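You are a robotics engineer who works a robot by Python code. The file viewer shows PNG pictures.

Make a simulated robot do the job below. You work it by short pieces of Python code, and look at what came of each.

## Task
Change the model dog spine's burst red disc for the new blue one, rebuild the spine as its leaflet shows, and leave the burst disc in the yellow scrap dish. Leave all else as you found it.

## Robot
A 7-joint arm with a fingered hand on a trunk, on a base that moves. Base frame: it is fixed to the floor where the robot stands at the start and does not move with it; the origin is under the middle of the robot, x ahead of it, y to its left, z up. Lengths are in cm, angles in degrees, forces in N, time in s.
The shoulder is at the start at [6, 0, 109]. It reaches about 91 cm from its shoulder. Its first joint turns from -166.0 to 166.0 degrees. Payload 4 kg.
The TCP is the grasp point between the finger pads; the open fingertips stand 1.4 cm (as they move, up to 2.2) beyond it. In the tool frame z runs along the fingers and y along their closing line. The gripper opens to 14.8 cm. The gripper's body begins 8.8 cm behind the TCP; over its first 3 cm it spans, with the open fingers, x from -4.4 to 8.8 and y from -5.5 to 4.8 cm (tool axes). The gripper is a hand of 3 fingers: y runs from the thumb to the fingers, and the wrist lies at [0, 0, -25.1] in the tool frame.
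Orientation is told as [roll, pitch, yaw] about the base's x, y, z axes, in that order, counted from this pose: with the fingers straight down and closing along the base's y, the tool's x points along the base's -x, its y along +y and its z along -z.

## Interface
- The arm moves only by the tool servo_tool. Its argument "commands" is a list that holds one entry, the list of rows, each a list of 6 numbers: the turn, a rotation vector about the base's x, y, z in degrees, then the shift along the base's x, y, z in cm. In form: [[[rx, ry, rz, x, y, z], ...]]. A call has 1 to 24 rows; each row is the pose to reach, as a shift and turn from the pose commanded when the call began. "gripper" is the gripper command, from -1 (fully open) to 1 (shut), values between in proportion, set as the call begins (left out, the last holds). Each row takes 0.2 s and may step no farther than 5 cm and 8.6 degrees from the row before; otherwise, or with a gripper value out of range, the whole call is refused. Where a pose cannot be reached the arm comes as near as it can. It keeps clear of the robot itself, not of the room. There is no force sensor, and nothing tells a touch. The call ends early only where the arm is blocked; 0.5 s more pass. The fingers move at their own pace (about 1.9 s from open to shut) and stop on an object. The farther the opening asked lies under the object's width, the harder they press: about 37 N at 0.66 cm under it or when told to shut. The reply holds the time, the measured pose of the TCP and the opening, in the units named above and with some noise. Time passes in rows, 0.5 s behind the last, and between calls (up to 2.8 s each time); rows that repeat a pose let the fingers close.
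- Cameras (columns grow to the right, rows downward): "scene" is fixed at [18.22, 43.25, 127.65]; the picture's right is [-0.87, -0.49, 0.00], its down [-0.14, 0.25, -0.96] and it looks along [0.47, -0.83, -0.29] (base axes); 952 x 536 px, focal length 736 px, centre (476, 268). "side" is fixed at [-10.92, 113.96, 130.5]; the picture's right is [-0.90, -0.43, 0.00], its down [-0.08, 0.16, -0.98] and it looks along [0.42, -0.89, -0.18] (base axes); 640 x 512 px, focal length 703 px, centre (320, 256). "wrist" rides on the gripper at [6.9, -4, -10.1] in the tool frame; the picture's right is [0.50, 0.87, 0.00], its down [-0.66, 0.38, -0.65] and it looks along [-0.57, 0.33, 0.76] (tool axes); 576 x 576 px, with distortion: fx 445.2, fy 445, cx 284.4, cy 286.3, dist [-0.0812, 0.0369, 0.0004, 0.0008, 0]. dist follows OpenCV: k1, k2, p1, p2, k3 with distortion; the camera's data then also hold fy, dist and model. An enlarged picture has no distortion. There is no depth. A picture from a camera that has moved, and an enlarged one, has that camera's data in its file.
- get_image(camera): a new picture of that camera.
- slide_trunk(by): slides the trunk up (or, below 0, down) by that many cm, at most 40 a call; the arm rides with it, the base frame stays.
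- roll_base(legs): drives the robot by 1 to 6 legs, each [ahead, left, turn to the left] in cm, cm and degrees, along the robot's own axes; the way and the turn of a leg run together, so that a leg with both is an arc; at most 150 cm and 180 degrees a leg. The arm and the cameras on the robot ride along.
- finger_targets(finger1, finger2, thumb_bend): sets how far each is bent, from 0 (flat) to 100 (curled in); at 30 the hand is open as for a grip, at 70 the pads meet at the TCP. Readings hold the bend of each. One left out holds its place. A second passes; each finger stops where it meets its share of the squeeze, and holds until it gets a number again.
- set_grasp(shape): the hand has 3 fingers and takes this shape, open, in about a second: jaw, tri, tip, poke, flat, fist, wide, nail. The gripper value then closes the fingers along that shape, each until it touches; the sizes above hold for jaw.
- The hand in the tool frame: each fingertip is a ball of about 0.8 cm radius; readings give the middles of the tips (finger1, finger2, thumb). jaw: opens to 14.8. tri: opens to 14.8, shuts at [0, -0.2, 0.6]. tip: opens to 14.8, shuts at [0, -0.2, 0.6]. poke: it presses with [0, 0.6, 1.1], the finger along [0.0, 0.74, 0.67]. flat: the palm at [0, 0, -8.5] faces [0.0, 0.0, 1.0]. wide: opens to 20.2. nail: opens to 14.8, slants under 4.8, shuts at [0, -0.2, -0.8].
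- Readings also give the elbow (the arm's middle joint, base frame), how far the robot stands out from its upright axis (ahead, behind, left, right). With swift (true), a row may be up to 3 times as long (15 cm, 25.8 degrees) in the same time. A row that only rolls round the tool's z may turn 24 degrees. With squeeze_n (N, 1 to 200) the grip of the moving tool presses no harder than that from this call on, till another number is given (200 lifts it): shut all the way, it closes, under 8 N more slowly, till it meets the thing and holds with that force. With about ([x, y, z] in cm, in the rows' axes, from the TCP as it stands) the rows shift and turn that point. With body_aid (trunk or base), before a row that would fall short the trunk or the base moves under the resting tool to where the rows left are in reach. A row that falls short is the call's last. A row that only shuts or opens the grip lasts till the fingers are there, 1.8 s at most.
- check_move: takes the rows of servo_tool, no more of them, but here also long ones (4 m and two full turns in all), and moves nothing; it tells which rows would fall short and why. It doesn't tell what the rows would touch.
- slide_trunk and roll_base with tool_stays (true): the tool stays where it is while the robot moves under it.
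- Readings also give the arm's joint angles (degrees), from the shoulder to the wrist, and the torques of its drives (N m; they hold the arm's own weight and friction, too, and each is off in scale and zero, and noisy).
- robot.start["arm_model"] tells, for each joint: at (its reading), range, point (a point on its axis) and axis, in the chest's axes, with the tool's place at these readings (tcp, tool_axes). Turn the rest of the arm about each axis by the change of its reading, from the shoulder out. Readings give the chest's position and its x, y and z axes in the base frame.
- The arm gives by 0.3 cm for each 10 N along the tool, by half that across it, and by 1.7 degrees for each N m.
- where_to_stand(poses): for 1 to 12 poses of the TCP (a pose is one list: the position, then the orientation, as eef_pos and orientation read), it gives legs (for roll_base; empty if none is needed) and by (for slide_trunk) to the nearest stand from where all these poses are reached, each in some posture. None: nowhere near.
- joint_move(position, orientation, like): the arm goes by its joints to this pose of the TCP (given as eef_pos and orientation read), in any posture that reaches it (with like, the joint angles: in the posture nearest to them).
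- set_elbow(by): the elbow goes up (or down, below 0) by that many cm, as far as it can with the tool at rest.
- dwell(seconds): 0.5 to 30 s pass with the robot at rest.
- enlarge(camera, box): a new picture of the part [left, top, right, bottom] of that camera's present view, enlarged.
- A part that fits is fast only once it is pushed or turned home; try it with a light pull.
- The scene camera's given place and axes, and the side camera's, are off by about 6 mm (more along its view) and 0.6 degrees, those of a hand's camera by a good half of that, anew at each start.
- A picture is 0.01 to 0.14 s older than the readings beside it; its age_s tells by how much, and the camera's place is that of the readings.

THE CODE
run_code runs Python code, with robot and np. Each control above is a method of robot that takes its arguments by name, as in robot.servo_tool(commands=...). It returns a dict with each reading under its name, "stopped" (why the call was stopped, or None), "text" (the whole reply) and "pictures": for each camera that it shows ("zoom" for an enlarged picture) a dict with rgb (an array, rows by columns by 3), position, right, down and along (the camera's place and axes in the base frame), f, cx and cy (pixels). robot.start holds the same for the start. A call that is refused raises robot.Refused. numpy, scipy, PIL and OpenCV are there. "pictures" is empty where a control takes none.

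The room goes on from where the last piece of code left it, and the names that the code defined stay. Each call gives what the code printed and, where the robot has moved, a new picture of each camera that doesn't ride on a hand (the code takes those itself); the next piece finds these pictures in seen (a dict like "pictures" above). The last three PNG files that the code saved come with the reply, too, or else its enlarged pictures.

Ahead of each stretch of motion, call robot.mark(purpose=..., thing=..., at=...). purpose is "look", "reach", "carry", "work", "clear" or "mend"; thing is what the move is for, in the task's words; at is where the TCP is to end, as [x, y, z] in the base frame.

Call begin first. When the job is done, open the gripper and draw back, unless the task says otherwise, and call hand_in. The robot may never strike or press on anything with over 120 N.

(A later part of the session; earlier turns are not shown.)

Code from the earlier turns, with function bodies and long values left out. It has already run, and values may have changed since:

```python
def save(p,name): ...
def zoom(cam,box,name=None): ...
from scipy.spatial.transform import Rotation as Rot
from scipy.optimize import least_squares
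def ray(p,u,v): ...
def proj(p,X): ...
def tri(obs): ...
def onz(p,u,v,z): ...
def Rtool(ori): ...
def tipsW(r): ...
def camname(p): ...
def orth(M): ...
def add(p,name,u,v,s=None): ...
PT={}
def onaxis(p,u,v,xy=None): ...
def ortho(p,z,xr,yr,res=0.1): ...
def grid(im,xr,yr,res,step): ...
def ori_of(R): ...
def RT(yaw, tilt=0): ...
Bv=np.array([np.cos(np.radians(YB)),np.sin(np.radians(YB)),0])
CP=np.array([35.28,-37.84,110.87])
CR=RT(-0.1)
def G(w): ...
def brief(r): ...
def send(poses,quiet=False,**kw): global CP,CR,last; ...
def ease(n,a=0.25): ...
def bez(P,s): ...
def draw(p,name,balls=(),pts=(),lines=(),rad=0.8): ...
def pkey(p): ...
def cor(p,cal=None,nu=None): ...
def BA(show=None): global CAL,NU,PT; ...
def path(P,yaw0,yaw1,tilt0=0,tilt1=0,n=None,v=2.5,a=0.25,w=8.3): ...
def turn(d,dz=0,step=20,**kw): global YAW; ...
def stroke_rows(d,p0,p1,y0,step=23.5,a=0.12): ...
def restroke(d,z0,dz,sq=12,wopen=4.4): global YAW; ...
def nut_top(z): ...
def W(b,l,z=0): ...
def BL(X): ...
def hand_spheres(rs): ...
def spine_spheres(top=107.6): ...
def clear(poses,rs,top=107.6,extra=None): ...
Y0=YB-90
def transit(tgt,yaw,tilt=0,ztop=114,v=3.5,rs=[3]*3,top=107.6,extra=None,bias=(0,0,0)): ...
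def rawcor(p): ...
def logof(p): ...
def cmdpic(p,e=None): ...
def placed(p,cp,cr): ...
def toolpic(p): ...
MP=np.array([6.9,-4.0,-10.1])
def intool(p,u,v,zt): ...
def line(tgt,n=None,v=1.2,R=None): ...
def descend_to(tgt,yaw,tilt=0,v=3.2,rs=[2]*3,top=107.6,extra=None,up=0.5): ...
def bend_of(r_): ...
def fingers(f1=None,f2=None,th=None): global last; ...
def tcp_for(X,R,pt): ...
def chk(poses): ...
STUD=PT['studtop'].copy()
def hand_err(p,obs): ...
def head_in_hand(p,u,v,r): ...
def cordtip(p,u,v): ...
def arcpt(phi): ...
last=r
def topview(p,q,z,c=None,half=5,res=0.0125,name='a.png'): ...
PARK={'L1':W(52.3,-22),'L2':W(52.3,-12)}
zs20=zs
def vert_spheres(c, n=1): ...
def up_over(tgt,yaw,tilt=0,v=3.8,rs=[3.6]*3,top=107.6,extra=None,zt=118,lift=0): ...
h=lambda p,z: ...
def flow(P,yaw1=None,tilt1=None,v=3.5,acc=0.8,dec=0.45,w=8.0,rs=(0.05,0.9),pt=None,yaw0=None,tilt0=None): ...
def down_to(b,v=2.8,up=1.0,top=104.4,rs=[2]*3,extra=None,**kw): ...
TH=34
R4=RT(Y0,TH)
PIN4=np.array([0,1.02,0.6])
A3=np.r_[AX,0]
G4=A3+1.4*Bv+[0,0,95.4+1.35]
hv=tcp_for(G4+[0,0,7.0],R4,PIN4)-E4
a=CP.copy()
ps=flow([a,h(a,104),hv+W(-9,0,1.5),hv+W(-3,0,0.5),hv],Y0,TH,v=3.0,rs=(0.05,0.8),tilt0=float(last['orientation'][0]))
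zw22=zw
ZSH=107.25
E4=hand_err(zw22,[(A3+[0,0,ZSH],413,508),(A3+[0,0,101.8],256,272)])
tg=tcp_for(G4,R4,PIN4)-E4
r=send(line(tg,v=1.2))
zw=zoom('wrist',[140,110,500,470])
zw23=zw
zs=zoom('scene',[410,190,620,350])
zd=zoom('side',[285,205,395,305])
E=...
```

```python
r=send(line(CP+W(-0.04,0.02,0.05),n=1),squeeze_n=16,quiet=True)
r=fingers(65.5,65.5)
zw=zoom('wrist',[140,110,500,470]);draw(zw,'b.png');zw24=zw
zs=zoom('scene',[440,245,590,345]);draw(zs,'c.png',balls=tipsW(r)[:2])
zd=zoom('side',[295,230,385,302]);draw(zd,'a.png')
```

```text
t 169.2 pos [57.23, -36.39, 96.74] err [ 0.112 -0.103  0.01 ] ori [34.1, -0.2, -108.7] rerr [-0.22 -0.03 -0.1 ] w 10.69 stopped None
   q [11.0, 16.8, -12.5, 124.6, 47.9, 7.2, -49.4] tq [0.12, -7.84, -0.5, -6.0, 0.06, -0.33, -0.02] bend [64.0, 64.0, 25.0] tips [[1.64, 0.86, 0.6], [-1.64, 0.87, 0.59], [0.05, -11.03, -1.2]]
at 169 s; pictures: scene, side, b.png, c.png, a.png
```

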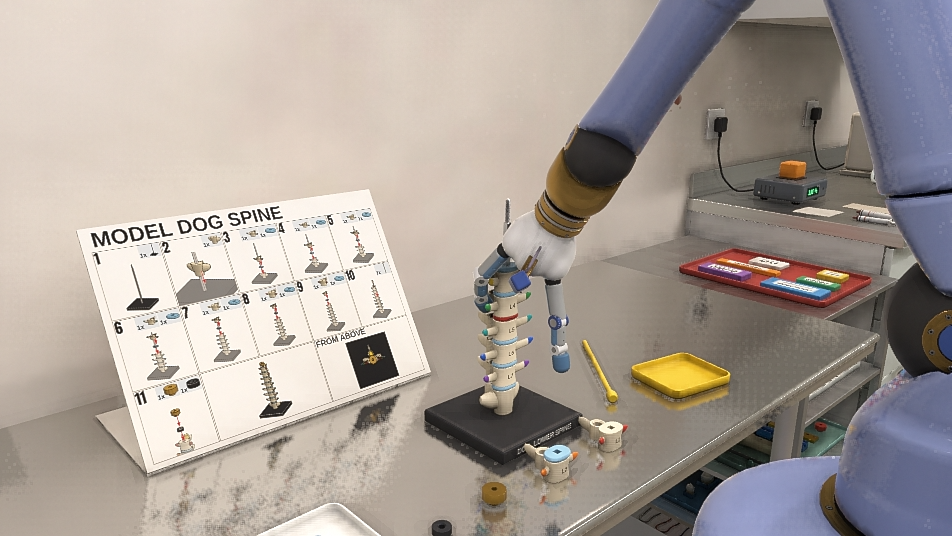

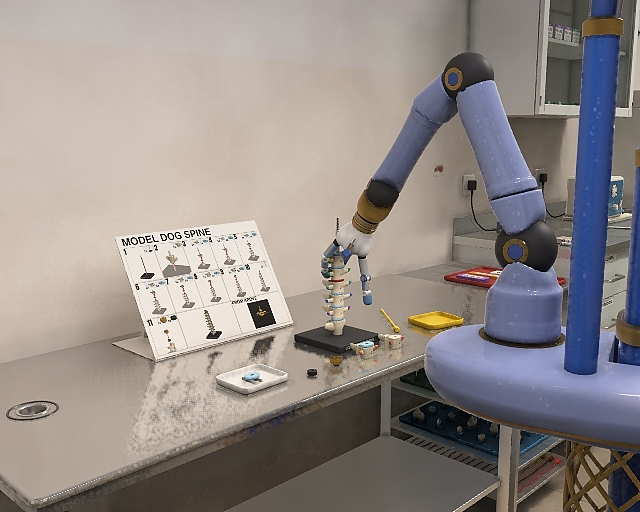

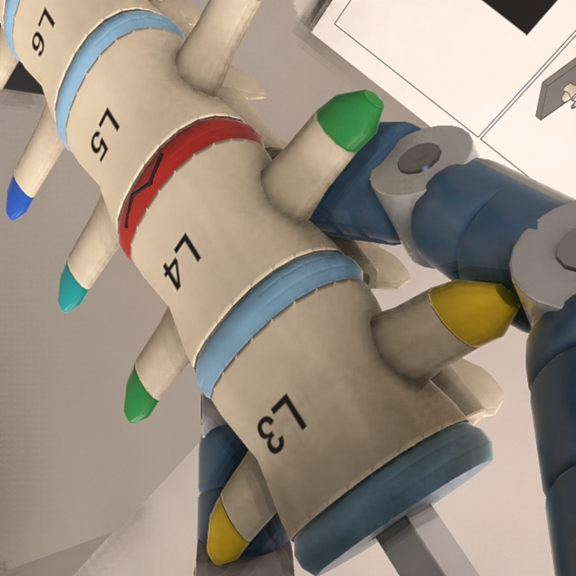

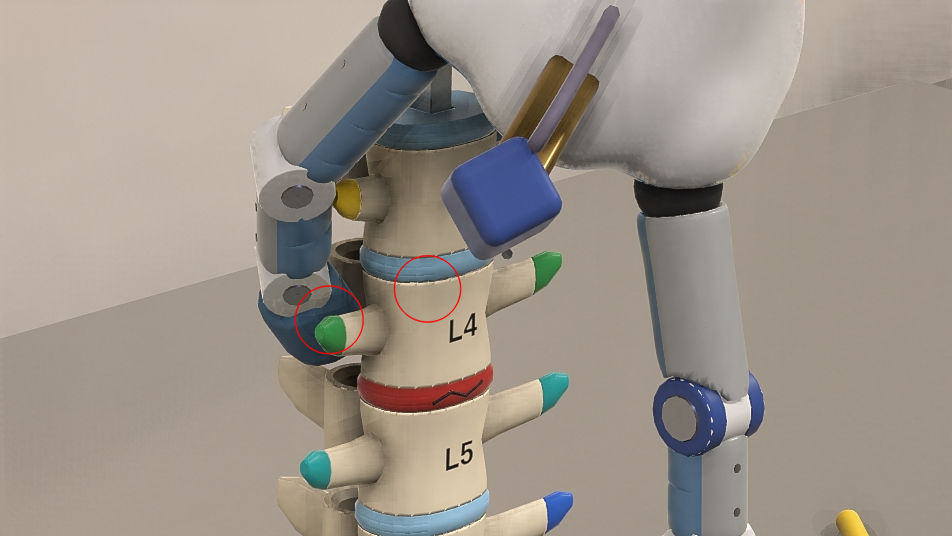

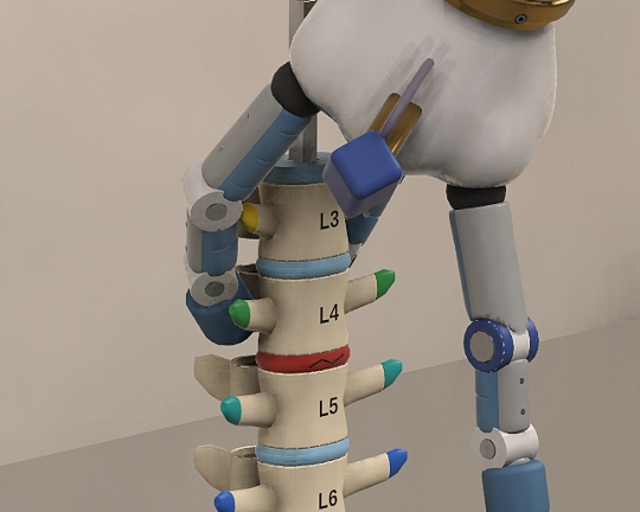

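```python
PARK['L4']=W(51,-31.5)
robot.mark(purpose='carry',thing='vertebra L4, with L3 and their discs on it',at=list(tcp_for(PARK['L4']+1.4*Bv+[0,0,81.3],R4,PIN4)))
GR4=CP.copy()
r=send(line(CP+[0,0,2.5],v=0.7))
zw=zoom('wrist',[140,110,500,470]);draw(zw,'b.png');zw25=zw
zs=zoom('scene',[440,235,590,335]);draw(zs,'c.png')
```

```text
t 170.5 pos [57.25, -36.34, 99.12] err [ 0.132 -0.053 -0.11 ] ori [33.9, -0.3, -108.5] rerr [-0.25  0.19  0.1 ] w 10.58 stopped None
   q [1.3, 14.6, -23.2, 123.1, 39.8, 11.9, -40.5] tq [-0.21, -8.44, -0.85, -6.0, 0.04, -0.22, 0.02] bend [65.0, 65.0, 25.0] tips [[1.48, 0.84, 0.75], [-1.49, 0.92, 0.71], [0.05, -11.03, -1.2]]
at 171 s; pictures: scene, side, b.png, c.png
```

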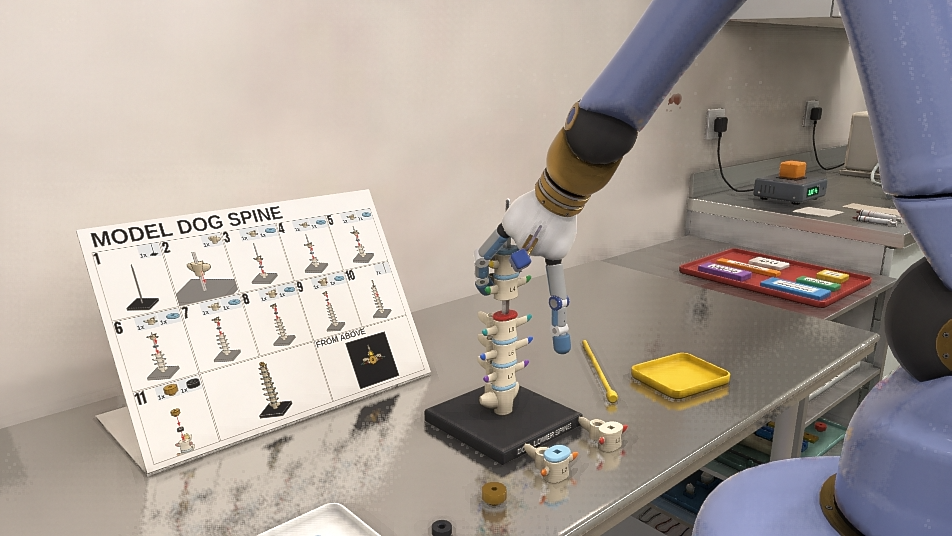

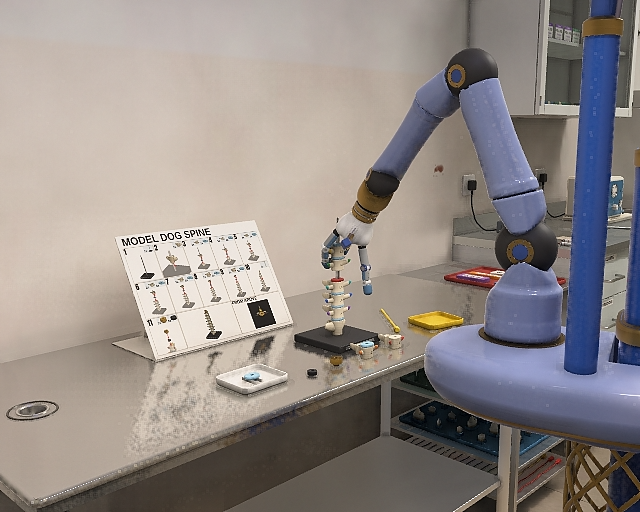

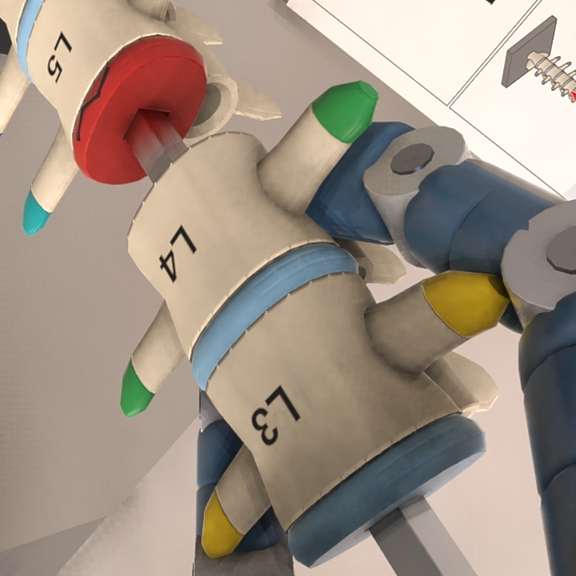

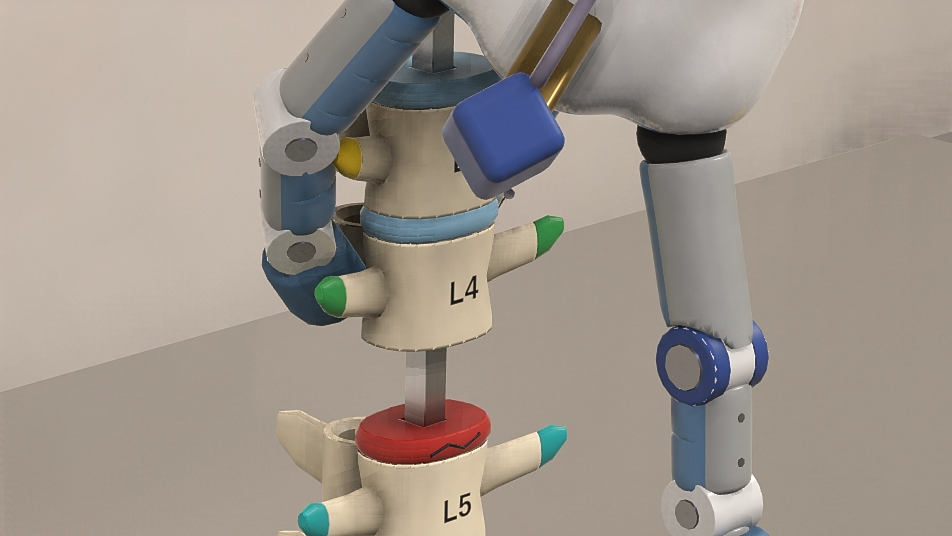

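```python
r=send(line(CP+[0,0,11.2],v=1.1))
zw=zoom('wrist',[140,110,500,470]);draw(zw,'b.png');zw26=zw
zs=zoom('scene',[440,145,590,245]);draw(zs,'c.png')
```

```text
t 173.6 pos [57.17, -36.45, 110.49] err [ 0.052 -0.163  0.06 ] ori [34.2, -0.1, -108.7] rerr [-0.16 -0.16 -0.1 ] w 10.58 stopped None
   q [-16.1, 4.3, -40.0, 113.2, 10.4, 29.8, -11.9] tq [-0.17, -5.52, -0.44, -7.76, 0.17, -0.35, -0.06] bend [65.0, 65.0, 25.0] tips [[1.48, 0.84, 0.75], [-1.5, 0.81, 0.61], [0.05, -11.03, -1.2]]
at 174 s; pictures: scene, side, b.png, c.png
```

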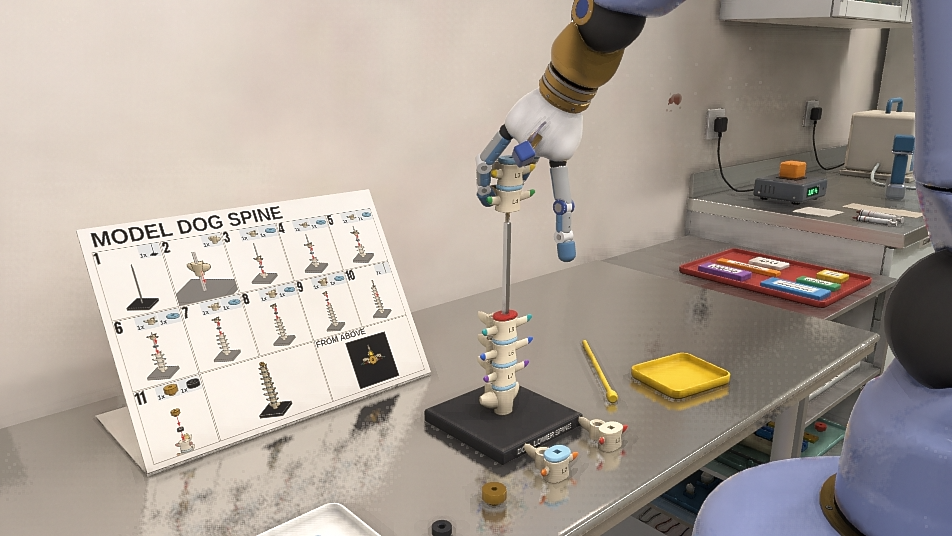

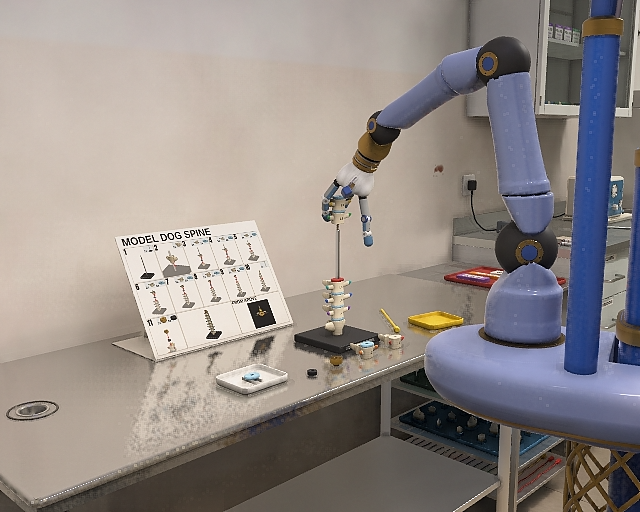

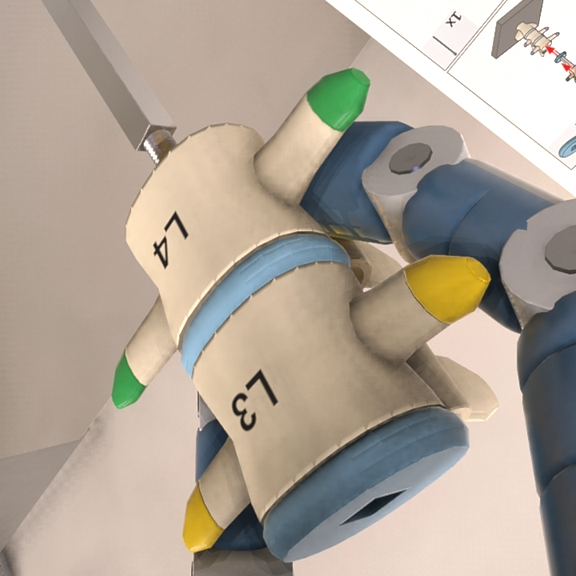

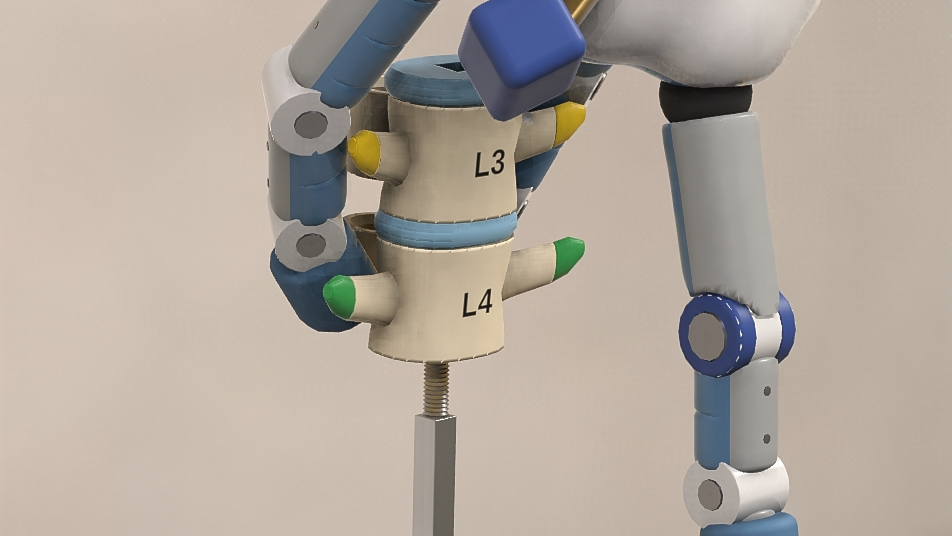

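```python
VB={'L4l':[-0.46,3.93,2.0],'L4r':[-0.46,-3.93,2.0],'L3l':[-0.4,3.55,5.17],'L3r':[-0.4,-3.55,5.17]}
for n in VB: 
    VB[n]=BL(PT[n]-A3-[0,0,95.4]);print(n,VB[n])
def fit_body(obs,x0):
    # obs: (placed picture, body point (b,l,z), u, v); returns origin (bottom of the hole) and turn about b,l,z
    def res(x):
        R=Rot.from_rotvec(W(*x[3:]),degrees=True).as_matrix()
        return np.concatenate([(proj(q,x[:3]+R@W(*m))-[u,v])/q['f']*np.linalg.norm(x[:3]-q['position'])/0.03 for q,m,u,v in obs])
    S=least_squares(res,np.r_[x0,0,0,0],loss='soft_l1');return S.x,np.sqrt(np.diag(np.linalg.inv(S.jac.T@S.jac))),np.abs(S.fun).max()
r=send(line(CP+W(0.1,0,0),n=1),squeeze_n=30,quiet=True)
r=fingers(68,68)
zw=zoom('wrist',[140,110,500,470]);draw(zw,'b.png');zw27=zw
zs=zoom('scene',[440,145,590,245]);draw(zs,'c.png');zs27=zs
```

```text
L4l [-0.461  3.932  1.976]
L4r [-0.47  -3.973  1.997]
L3l [-0.494  3.57   5.17 ]
L3r [-0.475 -3.59   5.186]
t 175.6 pos [57.29, -36.46, 110.38] err [ 0.077 -0.141 -0.05 ] ori [34.0, -0.2, -108.6] rerr [-0.19  0.06 -0.  ] w 10.67 stopped None
   q [-15.9, 4.5, -40.0, 113.1, 10.7, 29.9, -12.3] tq [-0.42, -6.17, -0.66, -9.02, 0.04, -1.67, 0.03] bend [65.0, 64.0, 23.0] tips [[1.39, 1.01, 0.73], [-1.6, 1.05, 0.69], [0.01, -10.84, -1.04]]
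at 176 s; pictures: scene, side, b.png, c.png
```

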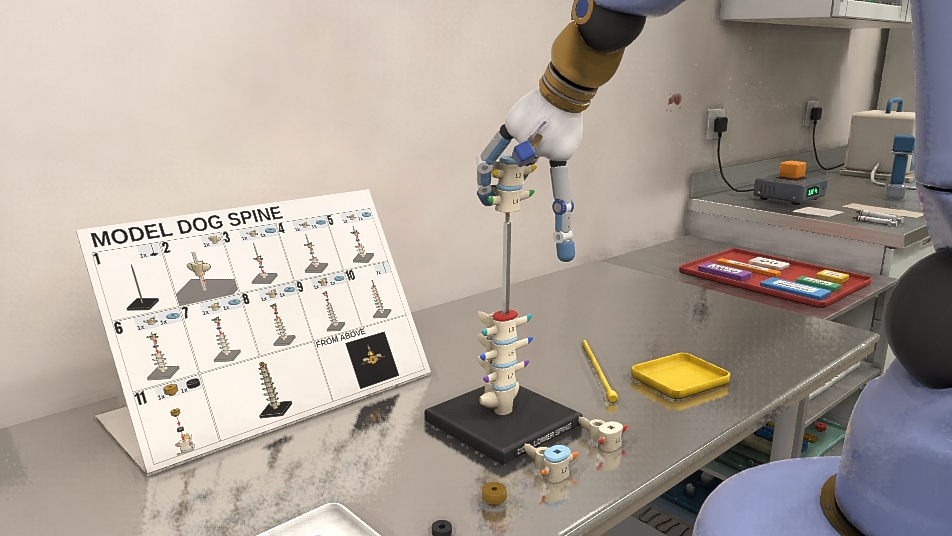

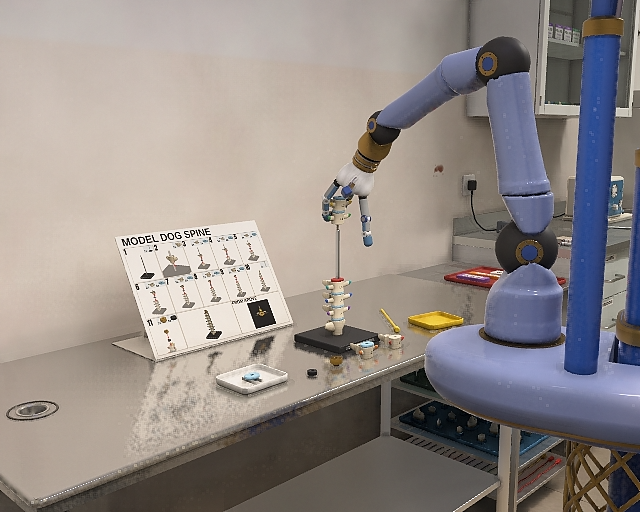

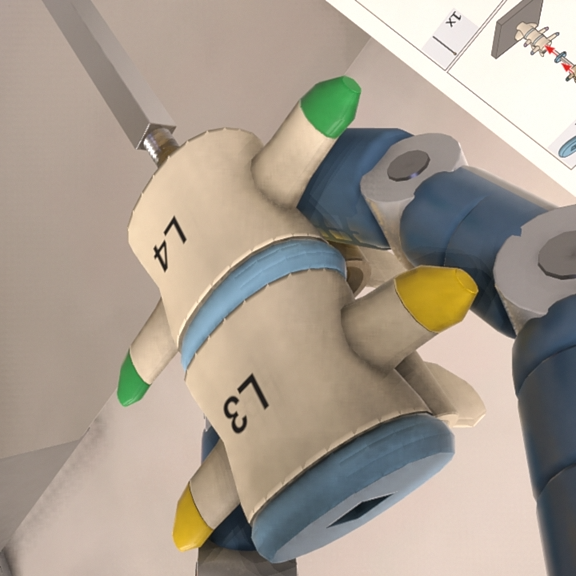

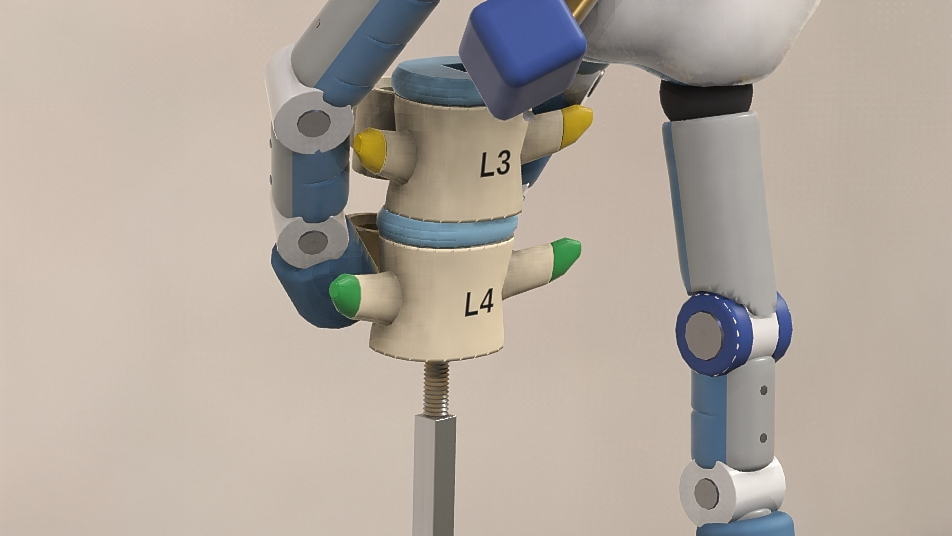

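```python
E=hand_err(zw27,[(A3+[0,0,107.28],158,133)]);print('E',BL(E))
qw=placed(zw27,CP+E,CR);qs=cor(zs27)
ob=[(qs,VB['L4l'],337,290),(qs,VB['L4r'],574,245),(qs,VB['L3l'],361,143),(qs,VB['L3r'],586,113),
    (qw,VB['L4l'],349,83),(qw,VB['L4r'],128,402),(qw,VB['L3l'],470,285),(qw,VB['L3r'],184,544)]
x,sd,mx=fit_body(ob,A3+[0,0,108.7]);print(BL(x[:3]-A3),x[3:],sd,mx)
T=CP+E+np.array(last['fingertips'])@CR.T
Rb=Rot.from_rotvec(W(*x[3:]),degrees=True).as_matrix()
print('fingers in L4 frame',[BL(Rb.T@(t-x[:3])) for t in T[:2]])
```

```text
E [-0.036 -0.378  0.034]
[  0.047  -0.04  108.958] [ 0.414 -6.517  0.771] [0.077 0.048 0.036 0.302 1.247 0.592] 5.2356023085894
fingers in L4 frame [array([1.658, 1.297, 1.278]), array([ 1.636, -1.693,  1.355])]
at 176 s; pictures: none, as the robot has not moved
```

```python
PV=np.array([-0.05,0.98,0.68])
Pn=CP+CR@PV
e=ease(9,0.25)
ps=[(tcp_for(Pn+[0,0,-0.7*min(1,s*2)],RT(Y0,TH*(1-s)),PV),RT(Y0,TH*(1-s))) for s in e]
robot.mark(purpose='carry',thing='vertebra L4, with L3 and their discs on it',at=list(ps[-1][0]))
r=send(ps);TILT=0
zw=zoom('wrist',[110,130,470,490]);draw(zw,'b.png');zw28=zw
zs=zoom('scene',[440,145,590,245]);draw(zs,'c.png');zs28=zs
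```

```text
t 177.8 pos [57.48, -36.51, 110.37] err [ 0.065 -0.123 -0.025] ori [-0.2, 0.0, -108.7] rerr [ 0.06  0.19 -0.1 ] w 10.39 stopped None
   q [-3.9, 30.4, -39.5, 74.2, 18.9, 82.0, -15.6] tq [0.05, -10.59, -2.03, -6.55, 0.11, 0.63, -0.05] bend [64.0, 67.0, 23.0] tips [[1.6, 0.72, 0.81], [-0.92, 1.08, 0.54], [0.01, -10.84, -1.04]]
at 178 s; pictures: scene, side, b.png, c.png
```

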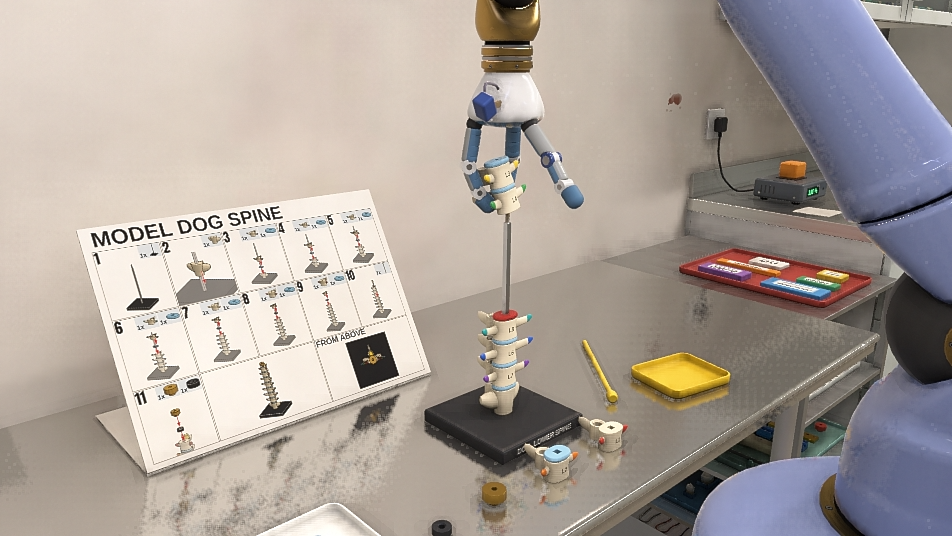

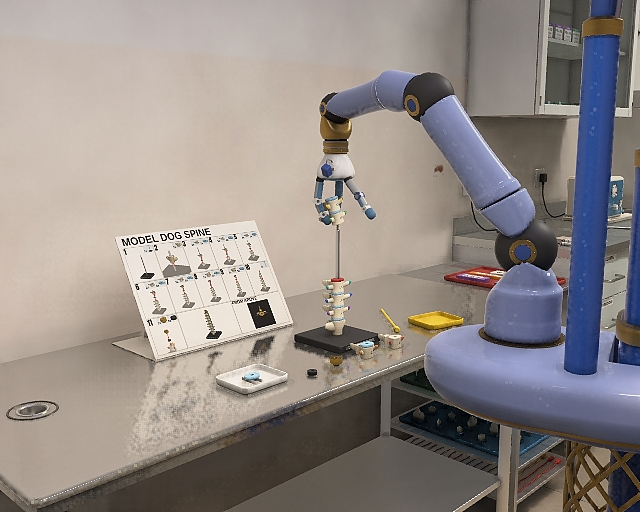

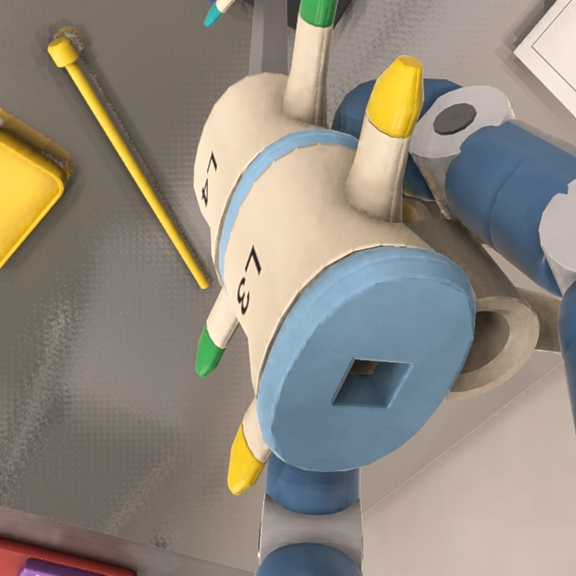

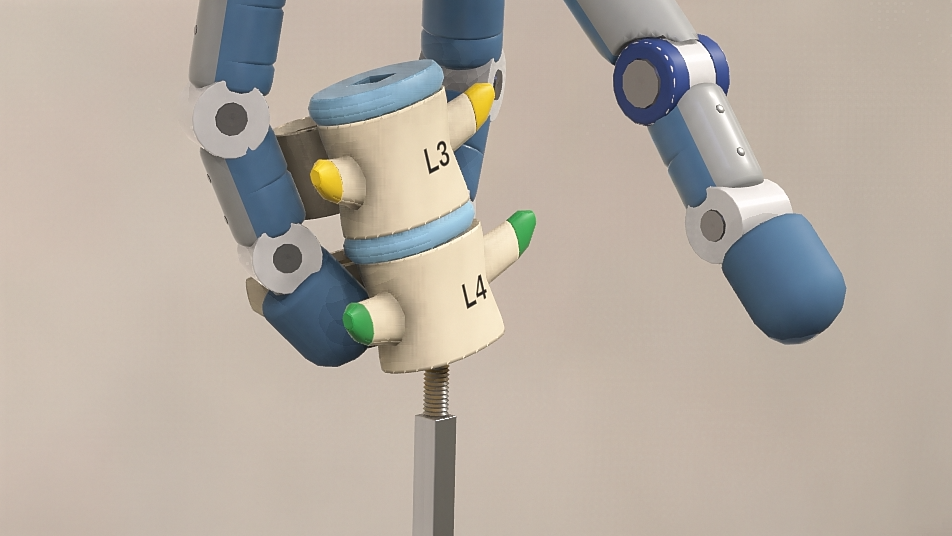

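```python
zd28=zoom('side',[295,175,385,247]);draw(zd28,'a.png',balls=tipsW(last)[:2]+[-0.08,-0.18,0.06])
zw28b=zoom('wrist',[180,60,420,300]);draw(zw28b,'b.png')
E=0.5*(np.array(last['eef_pos'])-CP+[-0.08,-0.18,0.06])+0.5*(zw28['position']-(CP+CR@MP));print(BL(E))
qw=placed(zw28,CP+E,CR);qs=cor(zs28)
ob=[(qs,VB['L4l'],355,313),(qs,VB['L4r'],527,215),(qs,VB['L3l'],321,173),(qs,VB['L3r'],488,88),
    (qw,VB['L4r'],204,372),(qw,VB['L3l'],409,61),(qw,VB['L3r'],238,489)]
x,sd,mx=fit_body(ob,A3+[0,0,108.7]);print(BL(x[:3]-A3),x[3:],sd,mx)
T=CP+E+np.array(last['fingertips'])@CR.T
Rb=Rot.from_rotvec(W(*x[3:]),degrees=True).as_matrix()
print('fingers in L4 frame',[BL(Rb.T@(t-x[:3])) for t in T[:2]]);print('stud top in L4 frame',BL(Rb.T@(STUD-x[:3])))
```

```text
[ 0.205 -0.327  0.   ]
[ -0.492   0.117 108.898] [-9.746 14.148 13.477] [0.071 0.046 0.026 0.283 0.868 0.384] 10.004932357650024
fingers in L4 frame [array([1.955, 0.77 , 1.363]), array([ 1.697, -1.772,  1.21 ])]
stud top in L4 frame [ 0.094 -0.417  1.351]
at 178 s; pictures: a.png, b.png
```

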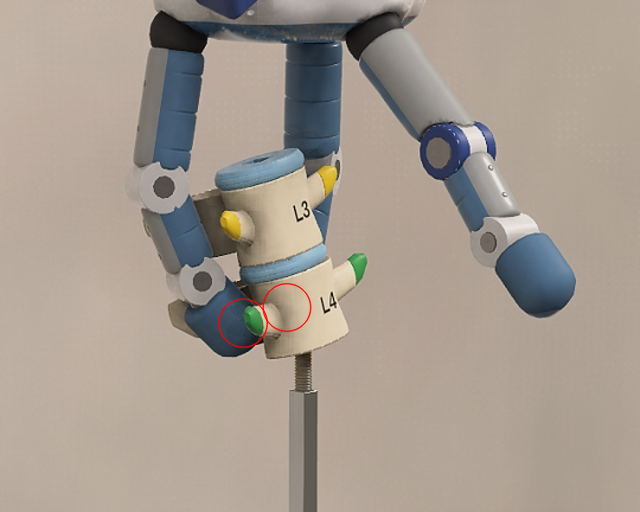

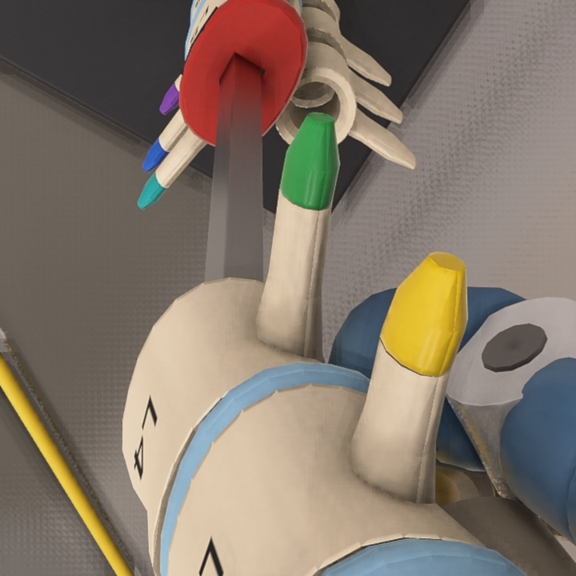

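```python
E=hand_err(zw28b,[(A3+[0,0,95.4],242,71)]);print(BL(E))
qw=placed(zw28,CP+E,CR);qw2=placed(zw28b,CP+E,CR);qd=cor(zd28)
ob=[(qs,VB['L4l'],354,312),(qs,VB['L4r'],528,214),(qs,VB['L3l'],321,172),(qs,VB['L3r'],488,87),
    (qd,VB['L4l'],250,314),(qd,VB['L4r'],361,257),(qd,VB['L3l'],227,217),(qd,VB['L3r'],331,170),
    (qw,VB['L4r'],204,373),(qw2,VB['L3l'],447,260),(qw2,VB['L4l'],320,118),(qw,VB['L3r'],238,490),
    (qw,[0,0,6.4],373,384),(qs,[0,0,6.4],376,78),(qd,[0,0,6.4],260,160)]
x,sd,mx=fit_body(ob,A3+[0,0,108.7]);print(BL(x[:3]-A3),x[3:],sd,mx)
Rb=Rot.from_rotvec(W(*x[3:]),degrees=True).as_matrix()
for q,m,u,v in ob: print((proj(q,x[:3]+Rb@W(*m))-[u,v]).round(0),end=' ')
T=CP+E+np.array(last['fingertips'])@CR.T
print('\nfingers in L4 frame',[BL(Rb.T@(t-x[:3])) for t in T[:2]]);print('stud top in L4 frame',BL(Rb.T@(STUD-x[:3])))
def ell(z,a=1.2,b_=1.7): return [W(a*np.cos(t),b_*np.sin(t),z) for t in np.linspace(0,2*np.pi,40)]
LN=[[x[:3]+Rb@p for p in ell(z)] for z in(0,2.6,3.2,5.8)]
draw(zs28,'c.png',lines=LN,balls=T[:2],pts=[STUD])
```

```text
[ 0.153 -0.464  0.024]
[ -0.316   0.045 108.878] [-9.551 12.424 12.901] [0.032 0.039 0.015 0.2   0.383 0.226] 8.862755952114556
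[-5.  6.] [-0.  1.] [-0. -0.] [-2. -1.] [-2.  1.] [ 1. -0.] [1. 1.] [ 1. -2.] [-2. -7.] [-7.  3.] [ -0. -21.] [3. 1.] [-1.  4.] [-2. -0.] [-1. -0.] 
fingers in L4 frame [array([1.745, 0.782, 1.29 ]), array([ 1.514, -1.764,  1.148])]
stud top in L4 frame [-0.018 -0.306  1.347]
at 178 s; pictures: c.png
```

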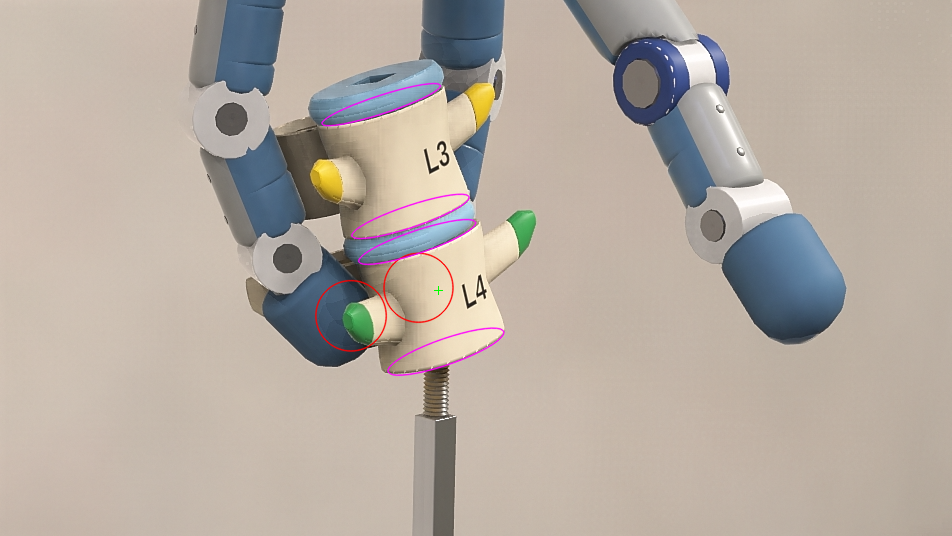

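```python
def move_body(x,org,n=7,frac=1.0):
    """move the hand so that the held body (fit x) ends upright with its origin at org"""
    rv=-W(*x[3:])*frac;out=[]
    for s in ease(n,0.3):
        Q=Rot.from_rotvec(rv*s,degrees=True).as_matrix();o=x[:3]+(org-x[:3])*s
        out.append((o+Q@(CP+E-x[:3])-E,Q@CR))
    return out
ps=move_body(x,A3+[0,0,108.55],n=8)
print(BL(ps[-1][0]-CP),ori_of(ps[-1][1]))
robot.mark(purpose='mend',thing='vertebra L4, with L3 and their discs on it',at=list(ps[-1][0]))
r=send(ps)
zw=zoom('wrist',[110,70,510,470]);draw(zw,'b.png');zw29=zw
zs=zoom('scene',[440,145,590,245]);draw(zs,'c.png');zs29=zs
zd29=zoom('side',[295,175,385,247]);draw(zd29,'a.png')
```

```text
[-0.139 -0.489 -0.238] [  11.377   10.801 -120.502]
t 179.7 pos [57.23, -36.93, 110.21] err [ 0.103 -0.124  0.053] ori [11.2, 10.8, -120.5] rerr [0.09 0.15 0.04] w 10.32 stopped None
   q [-4.8, 20.2, -40.6, 90.5, 26.6, 65.0, -10.8] tq [0.23, -9.13, -1.52, -7.37, 0.31, -0.1, -0.07] bend [65.0, 67.0, 23.0] tips [[1.66, 0.71, 0.7], [-0.79, 1.0, 0.51], [0.01, -10.84, -1.04]]
at 180 s; pictures: scene, side, b.png, c.png, a.png
```

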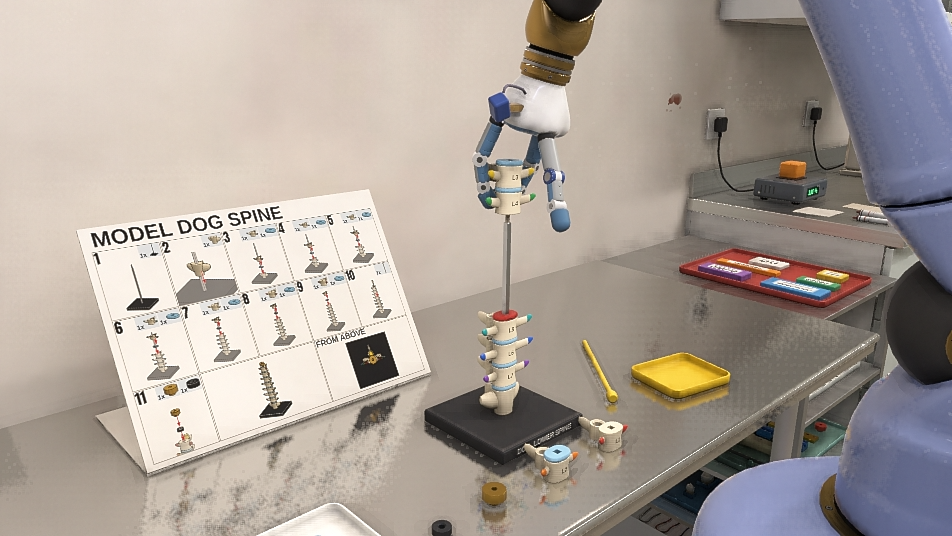

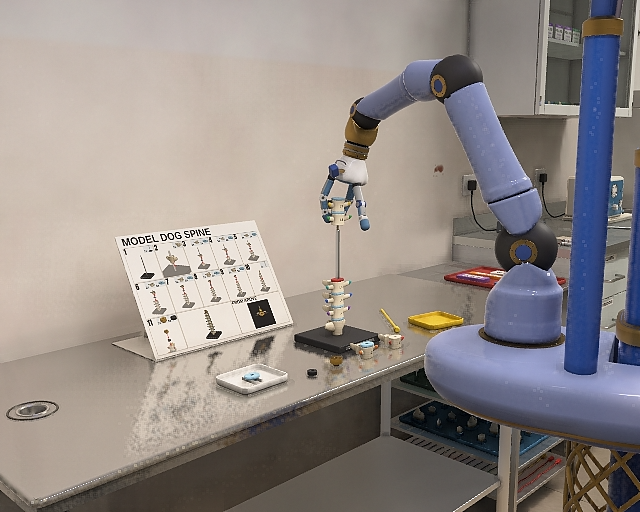

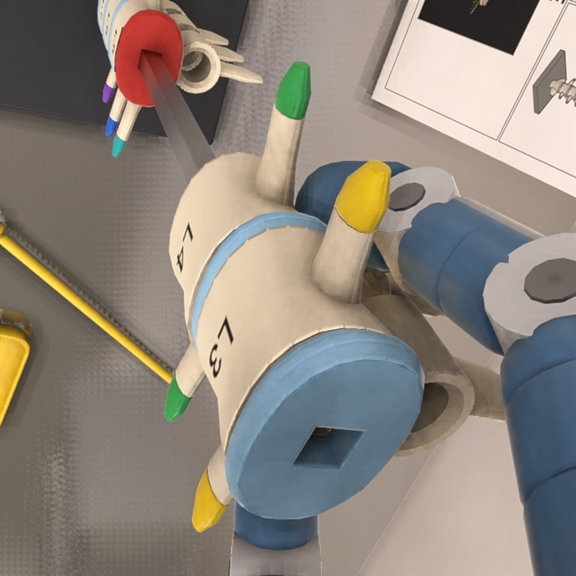

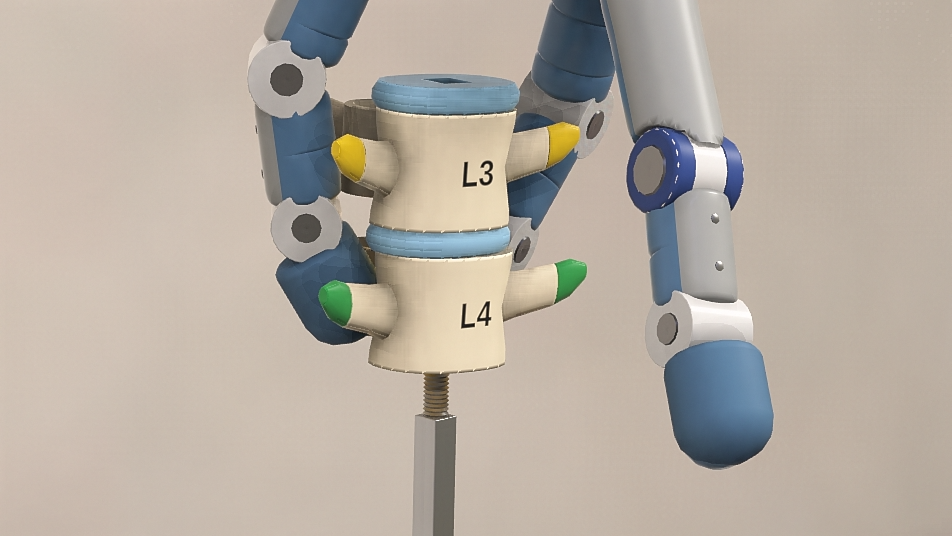

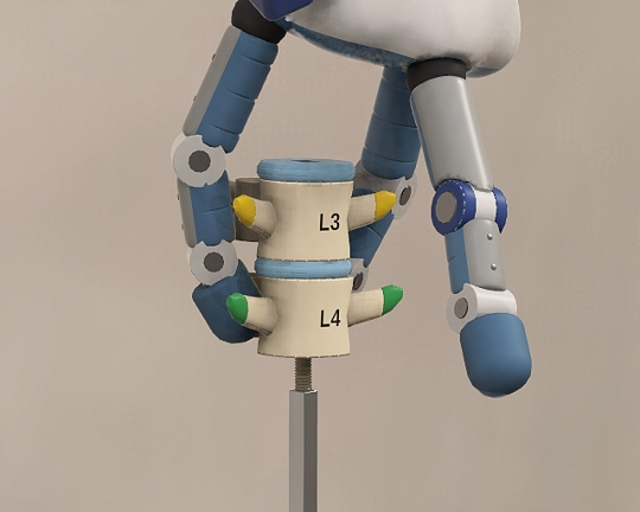

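```python
def fit_tower(zw,wpts,zs,spts,zd=None,dpts=None,E=None,x0=None):
    qw=placed(zw,CP+E,CR);ob=[(qw,VB[n],u,v) for n,(u,v) in wpts.items()]+[(cor(zs),VB[n],u,v) for n,(u,v) in spts.items()]
    if zd is not None: ob+=[(cor(zd),VB[n],u,v) for n,(u,v) in dpts.items()]
    x,sd,mx=fit_body(ob,A3+[0,0,108.7] if x0 is None else x0);Rb=Rot.from_rotvec(W(*x[3:]),degrees=True).as_matrix()
    print('origin',BL(x[:3]-A3),'turn',x[3:],'sd',sd)
    for q,m,u,v in ob: print((proj(q,x[:3]+Rb@W(*m))-[u,v]).round(0),end=' ')
    print();return x,Rb
VB['top']=np.array([0,0,6.4])
E=hand_err(zw29,[(A3+[0,0,95.4],149,59)]);print(BL(E))
x,Rb=fit_tower(zw29,{'L4l':(300,66),'L4r':(172,416),'L3l':(377,167),'L3r':(203,527),'top':(329,449)},zs29,{'L4l':(332,290),'L4r':(579,267),'L3l':(346,145),'L3r':(573,129),'top':(445,81)},zd29,{'L4l':(234,300),'L4r':(397,291),'L3l':(240,203),'L3r':(389,198)},E)
for r_ in(4,3.2,2.8,2.4,2.0): print(r_,bend_of(r_),BL(Rb.T@(CP+E+CR@[0,-r_,0.6]-x[:3])))
print('fingers',[BL(Rb.T@(CP+E+CR@t-x[:3])) for t in np.array(last['fingertips'])[:2]])
```

```text
[ 0.074 -0.334  0.096]
origin [ -0.151   0.099 108.552] turn [ 2.762  1.963 -1.909] sd [0.033 0.04  0.018 0.197 0.653 0.255]
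[-0. -8.] [ 1. -4.] [-2.  6.] [ 6. -0.] [ 4. -0.] [-6.  3.] [ 1. -0.] [-3.  1.] [1. 0.] [ 3. -0.] [-2.  0.] [ 2. -0.] [ 1. -1.] [ 3. -2.] 
4 52.702702702702695 [-3.069  0.283  0.227]
3.2 57.02702702702702 [-2.307  0.126  0.416]
2.8 59.189189189189186 [-1.927  0.047  0.511]
2.4 61.35135135135135 [-1.546 -0.031  0.606]
2.0 63.51351351351351 [-1.166 -0.11   0.701]
fingers [array([1.712, 0.988, 1.49 ]), array([ 1.536, -1.478,  1.381])]
at 180 s; pictures: none, as the robot has not moved
```

```python
ps=move_body(x,A3+[0,0,108.2],n=3,frac=0.7)
pl,Rl_=ps[-1]
ps+=[(pl-[0,0,d],Rl_) for d in(0.4,0.8,1.1,1.4,1.7)]
robot.mark(purpose='mend',thing='vertebra L4, with L3 and their discs on it',at=list(pl-[0,0,5]))
r=send(ps)
zw=zoom('wrist',[110,70,510,470]);draw(zw,'b.png')
zs=zoom('scene',[440,155,590,255]);draw(zs,'c.png')
```

```text
t 181.6 pos [57.23, -36.95, 108.07] err [-0.007 -0.079 -0.07 ] ori [13.1, 9.1, -118.9] rerr [-0.05  0.05 -0.03] w 10.3 stopped None
   q [-5.8, 20.0, -40.0, 94.5, 25.9, 59.2, -12.6] tq [0.23, -8.88, -1.83, -7.58, 0.23, -0.57, -0.03] bend [65.0, 68.0, 23.0] tips [[1.62, 0.62, 0.74], [-1.03, 1.05, 0.52], [0.01, -10.84, -1.04]]
at 182 s; pictures: scene, side, b.png, c.png
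```

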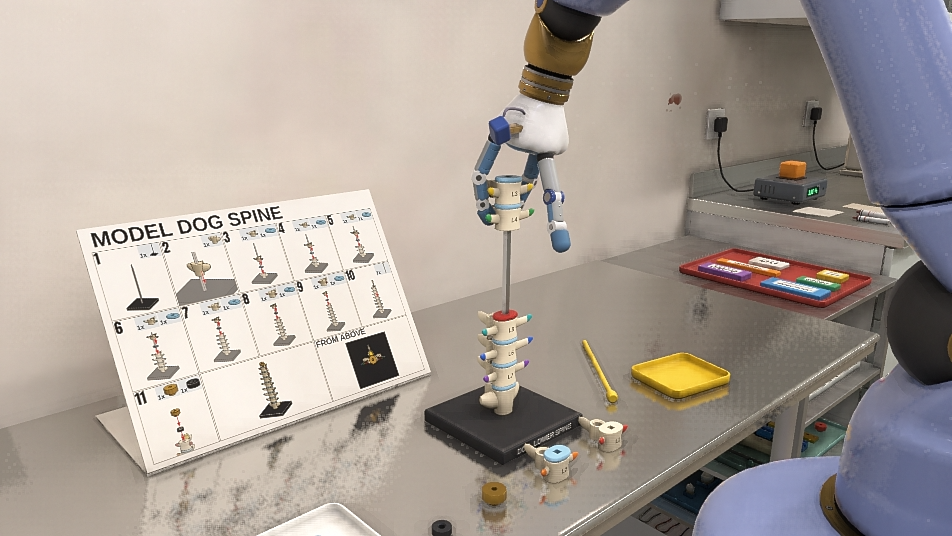

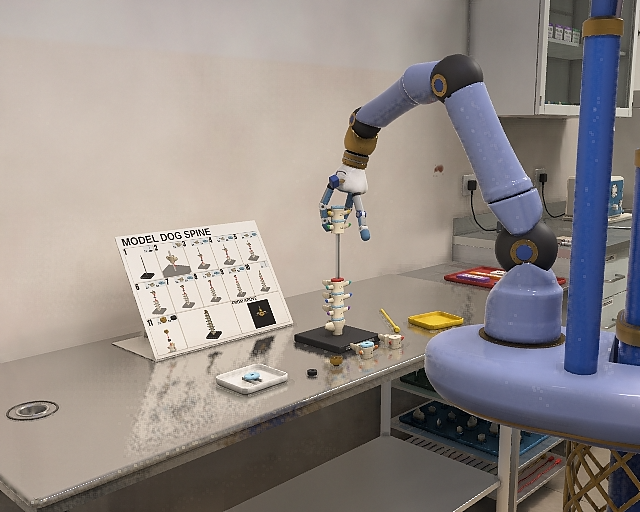

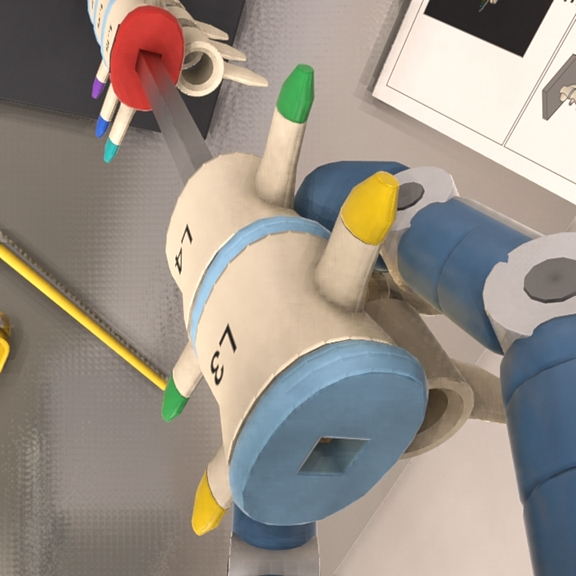

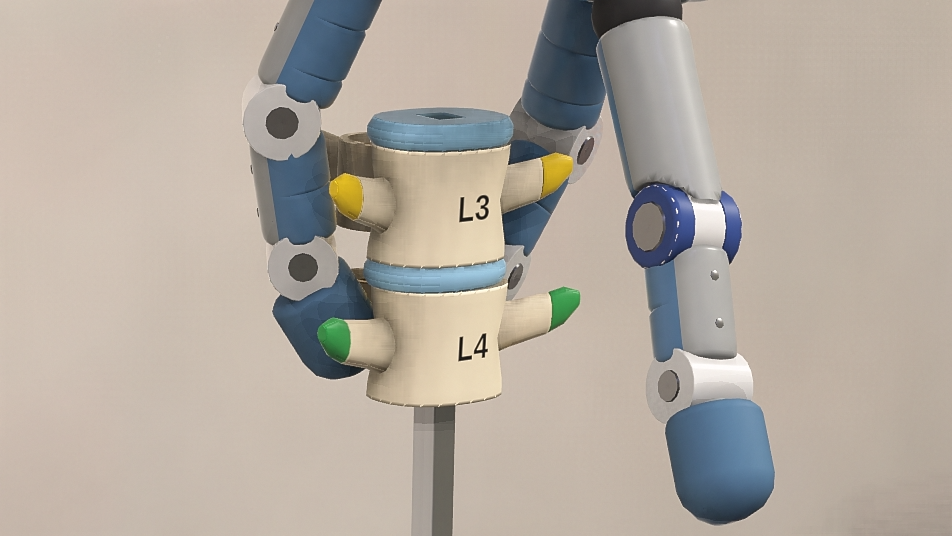

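```python
r=send(line(CP+[0,0,-4.2],v=0.7))
zw=zoom('wrist',[110,70,510,470]);draw(zw,'b.png');zw30=zw
zs=zoom('scene',[440,185,590,285]);draw(zs,'c.png');zs30=zs
```

```text
t 183.5 pos [57.34, -37.06, 104.0] err [ 0.103 -0.189  0.06 ] ori [13.1, 9.0, -118.8] rerr [-0.14  0.1   0.07] w 10.26 stopped None
   q [-4.3, 22.2, -38.1, 99.0, 28.8, 53.1, -15.9] tq [0.36, -8.75, -2.11, -7.13, 0.18, -0.49, -0.02] bend [65.0, 68.0, 23.0] tips [[1.62, 0.62, 0.74], [-0.88, 0.88, 0.43], [0.01, -10.84, -1.04]]
at 184 s; pictures: scene, side, b.png, c.png
```

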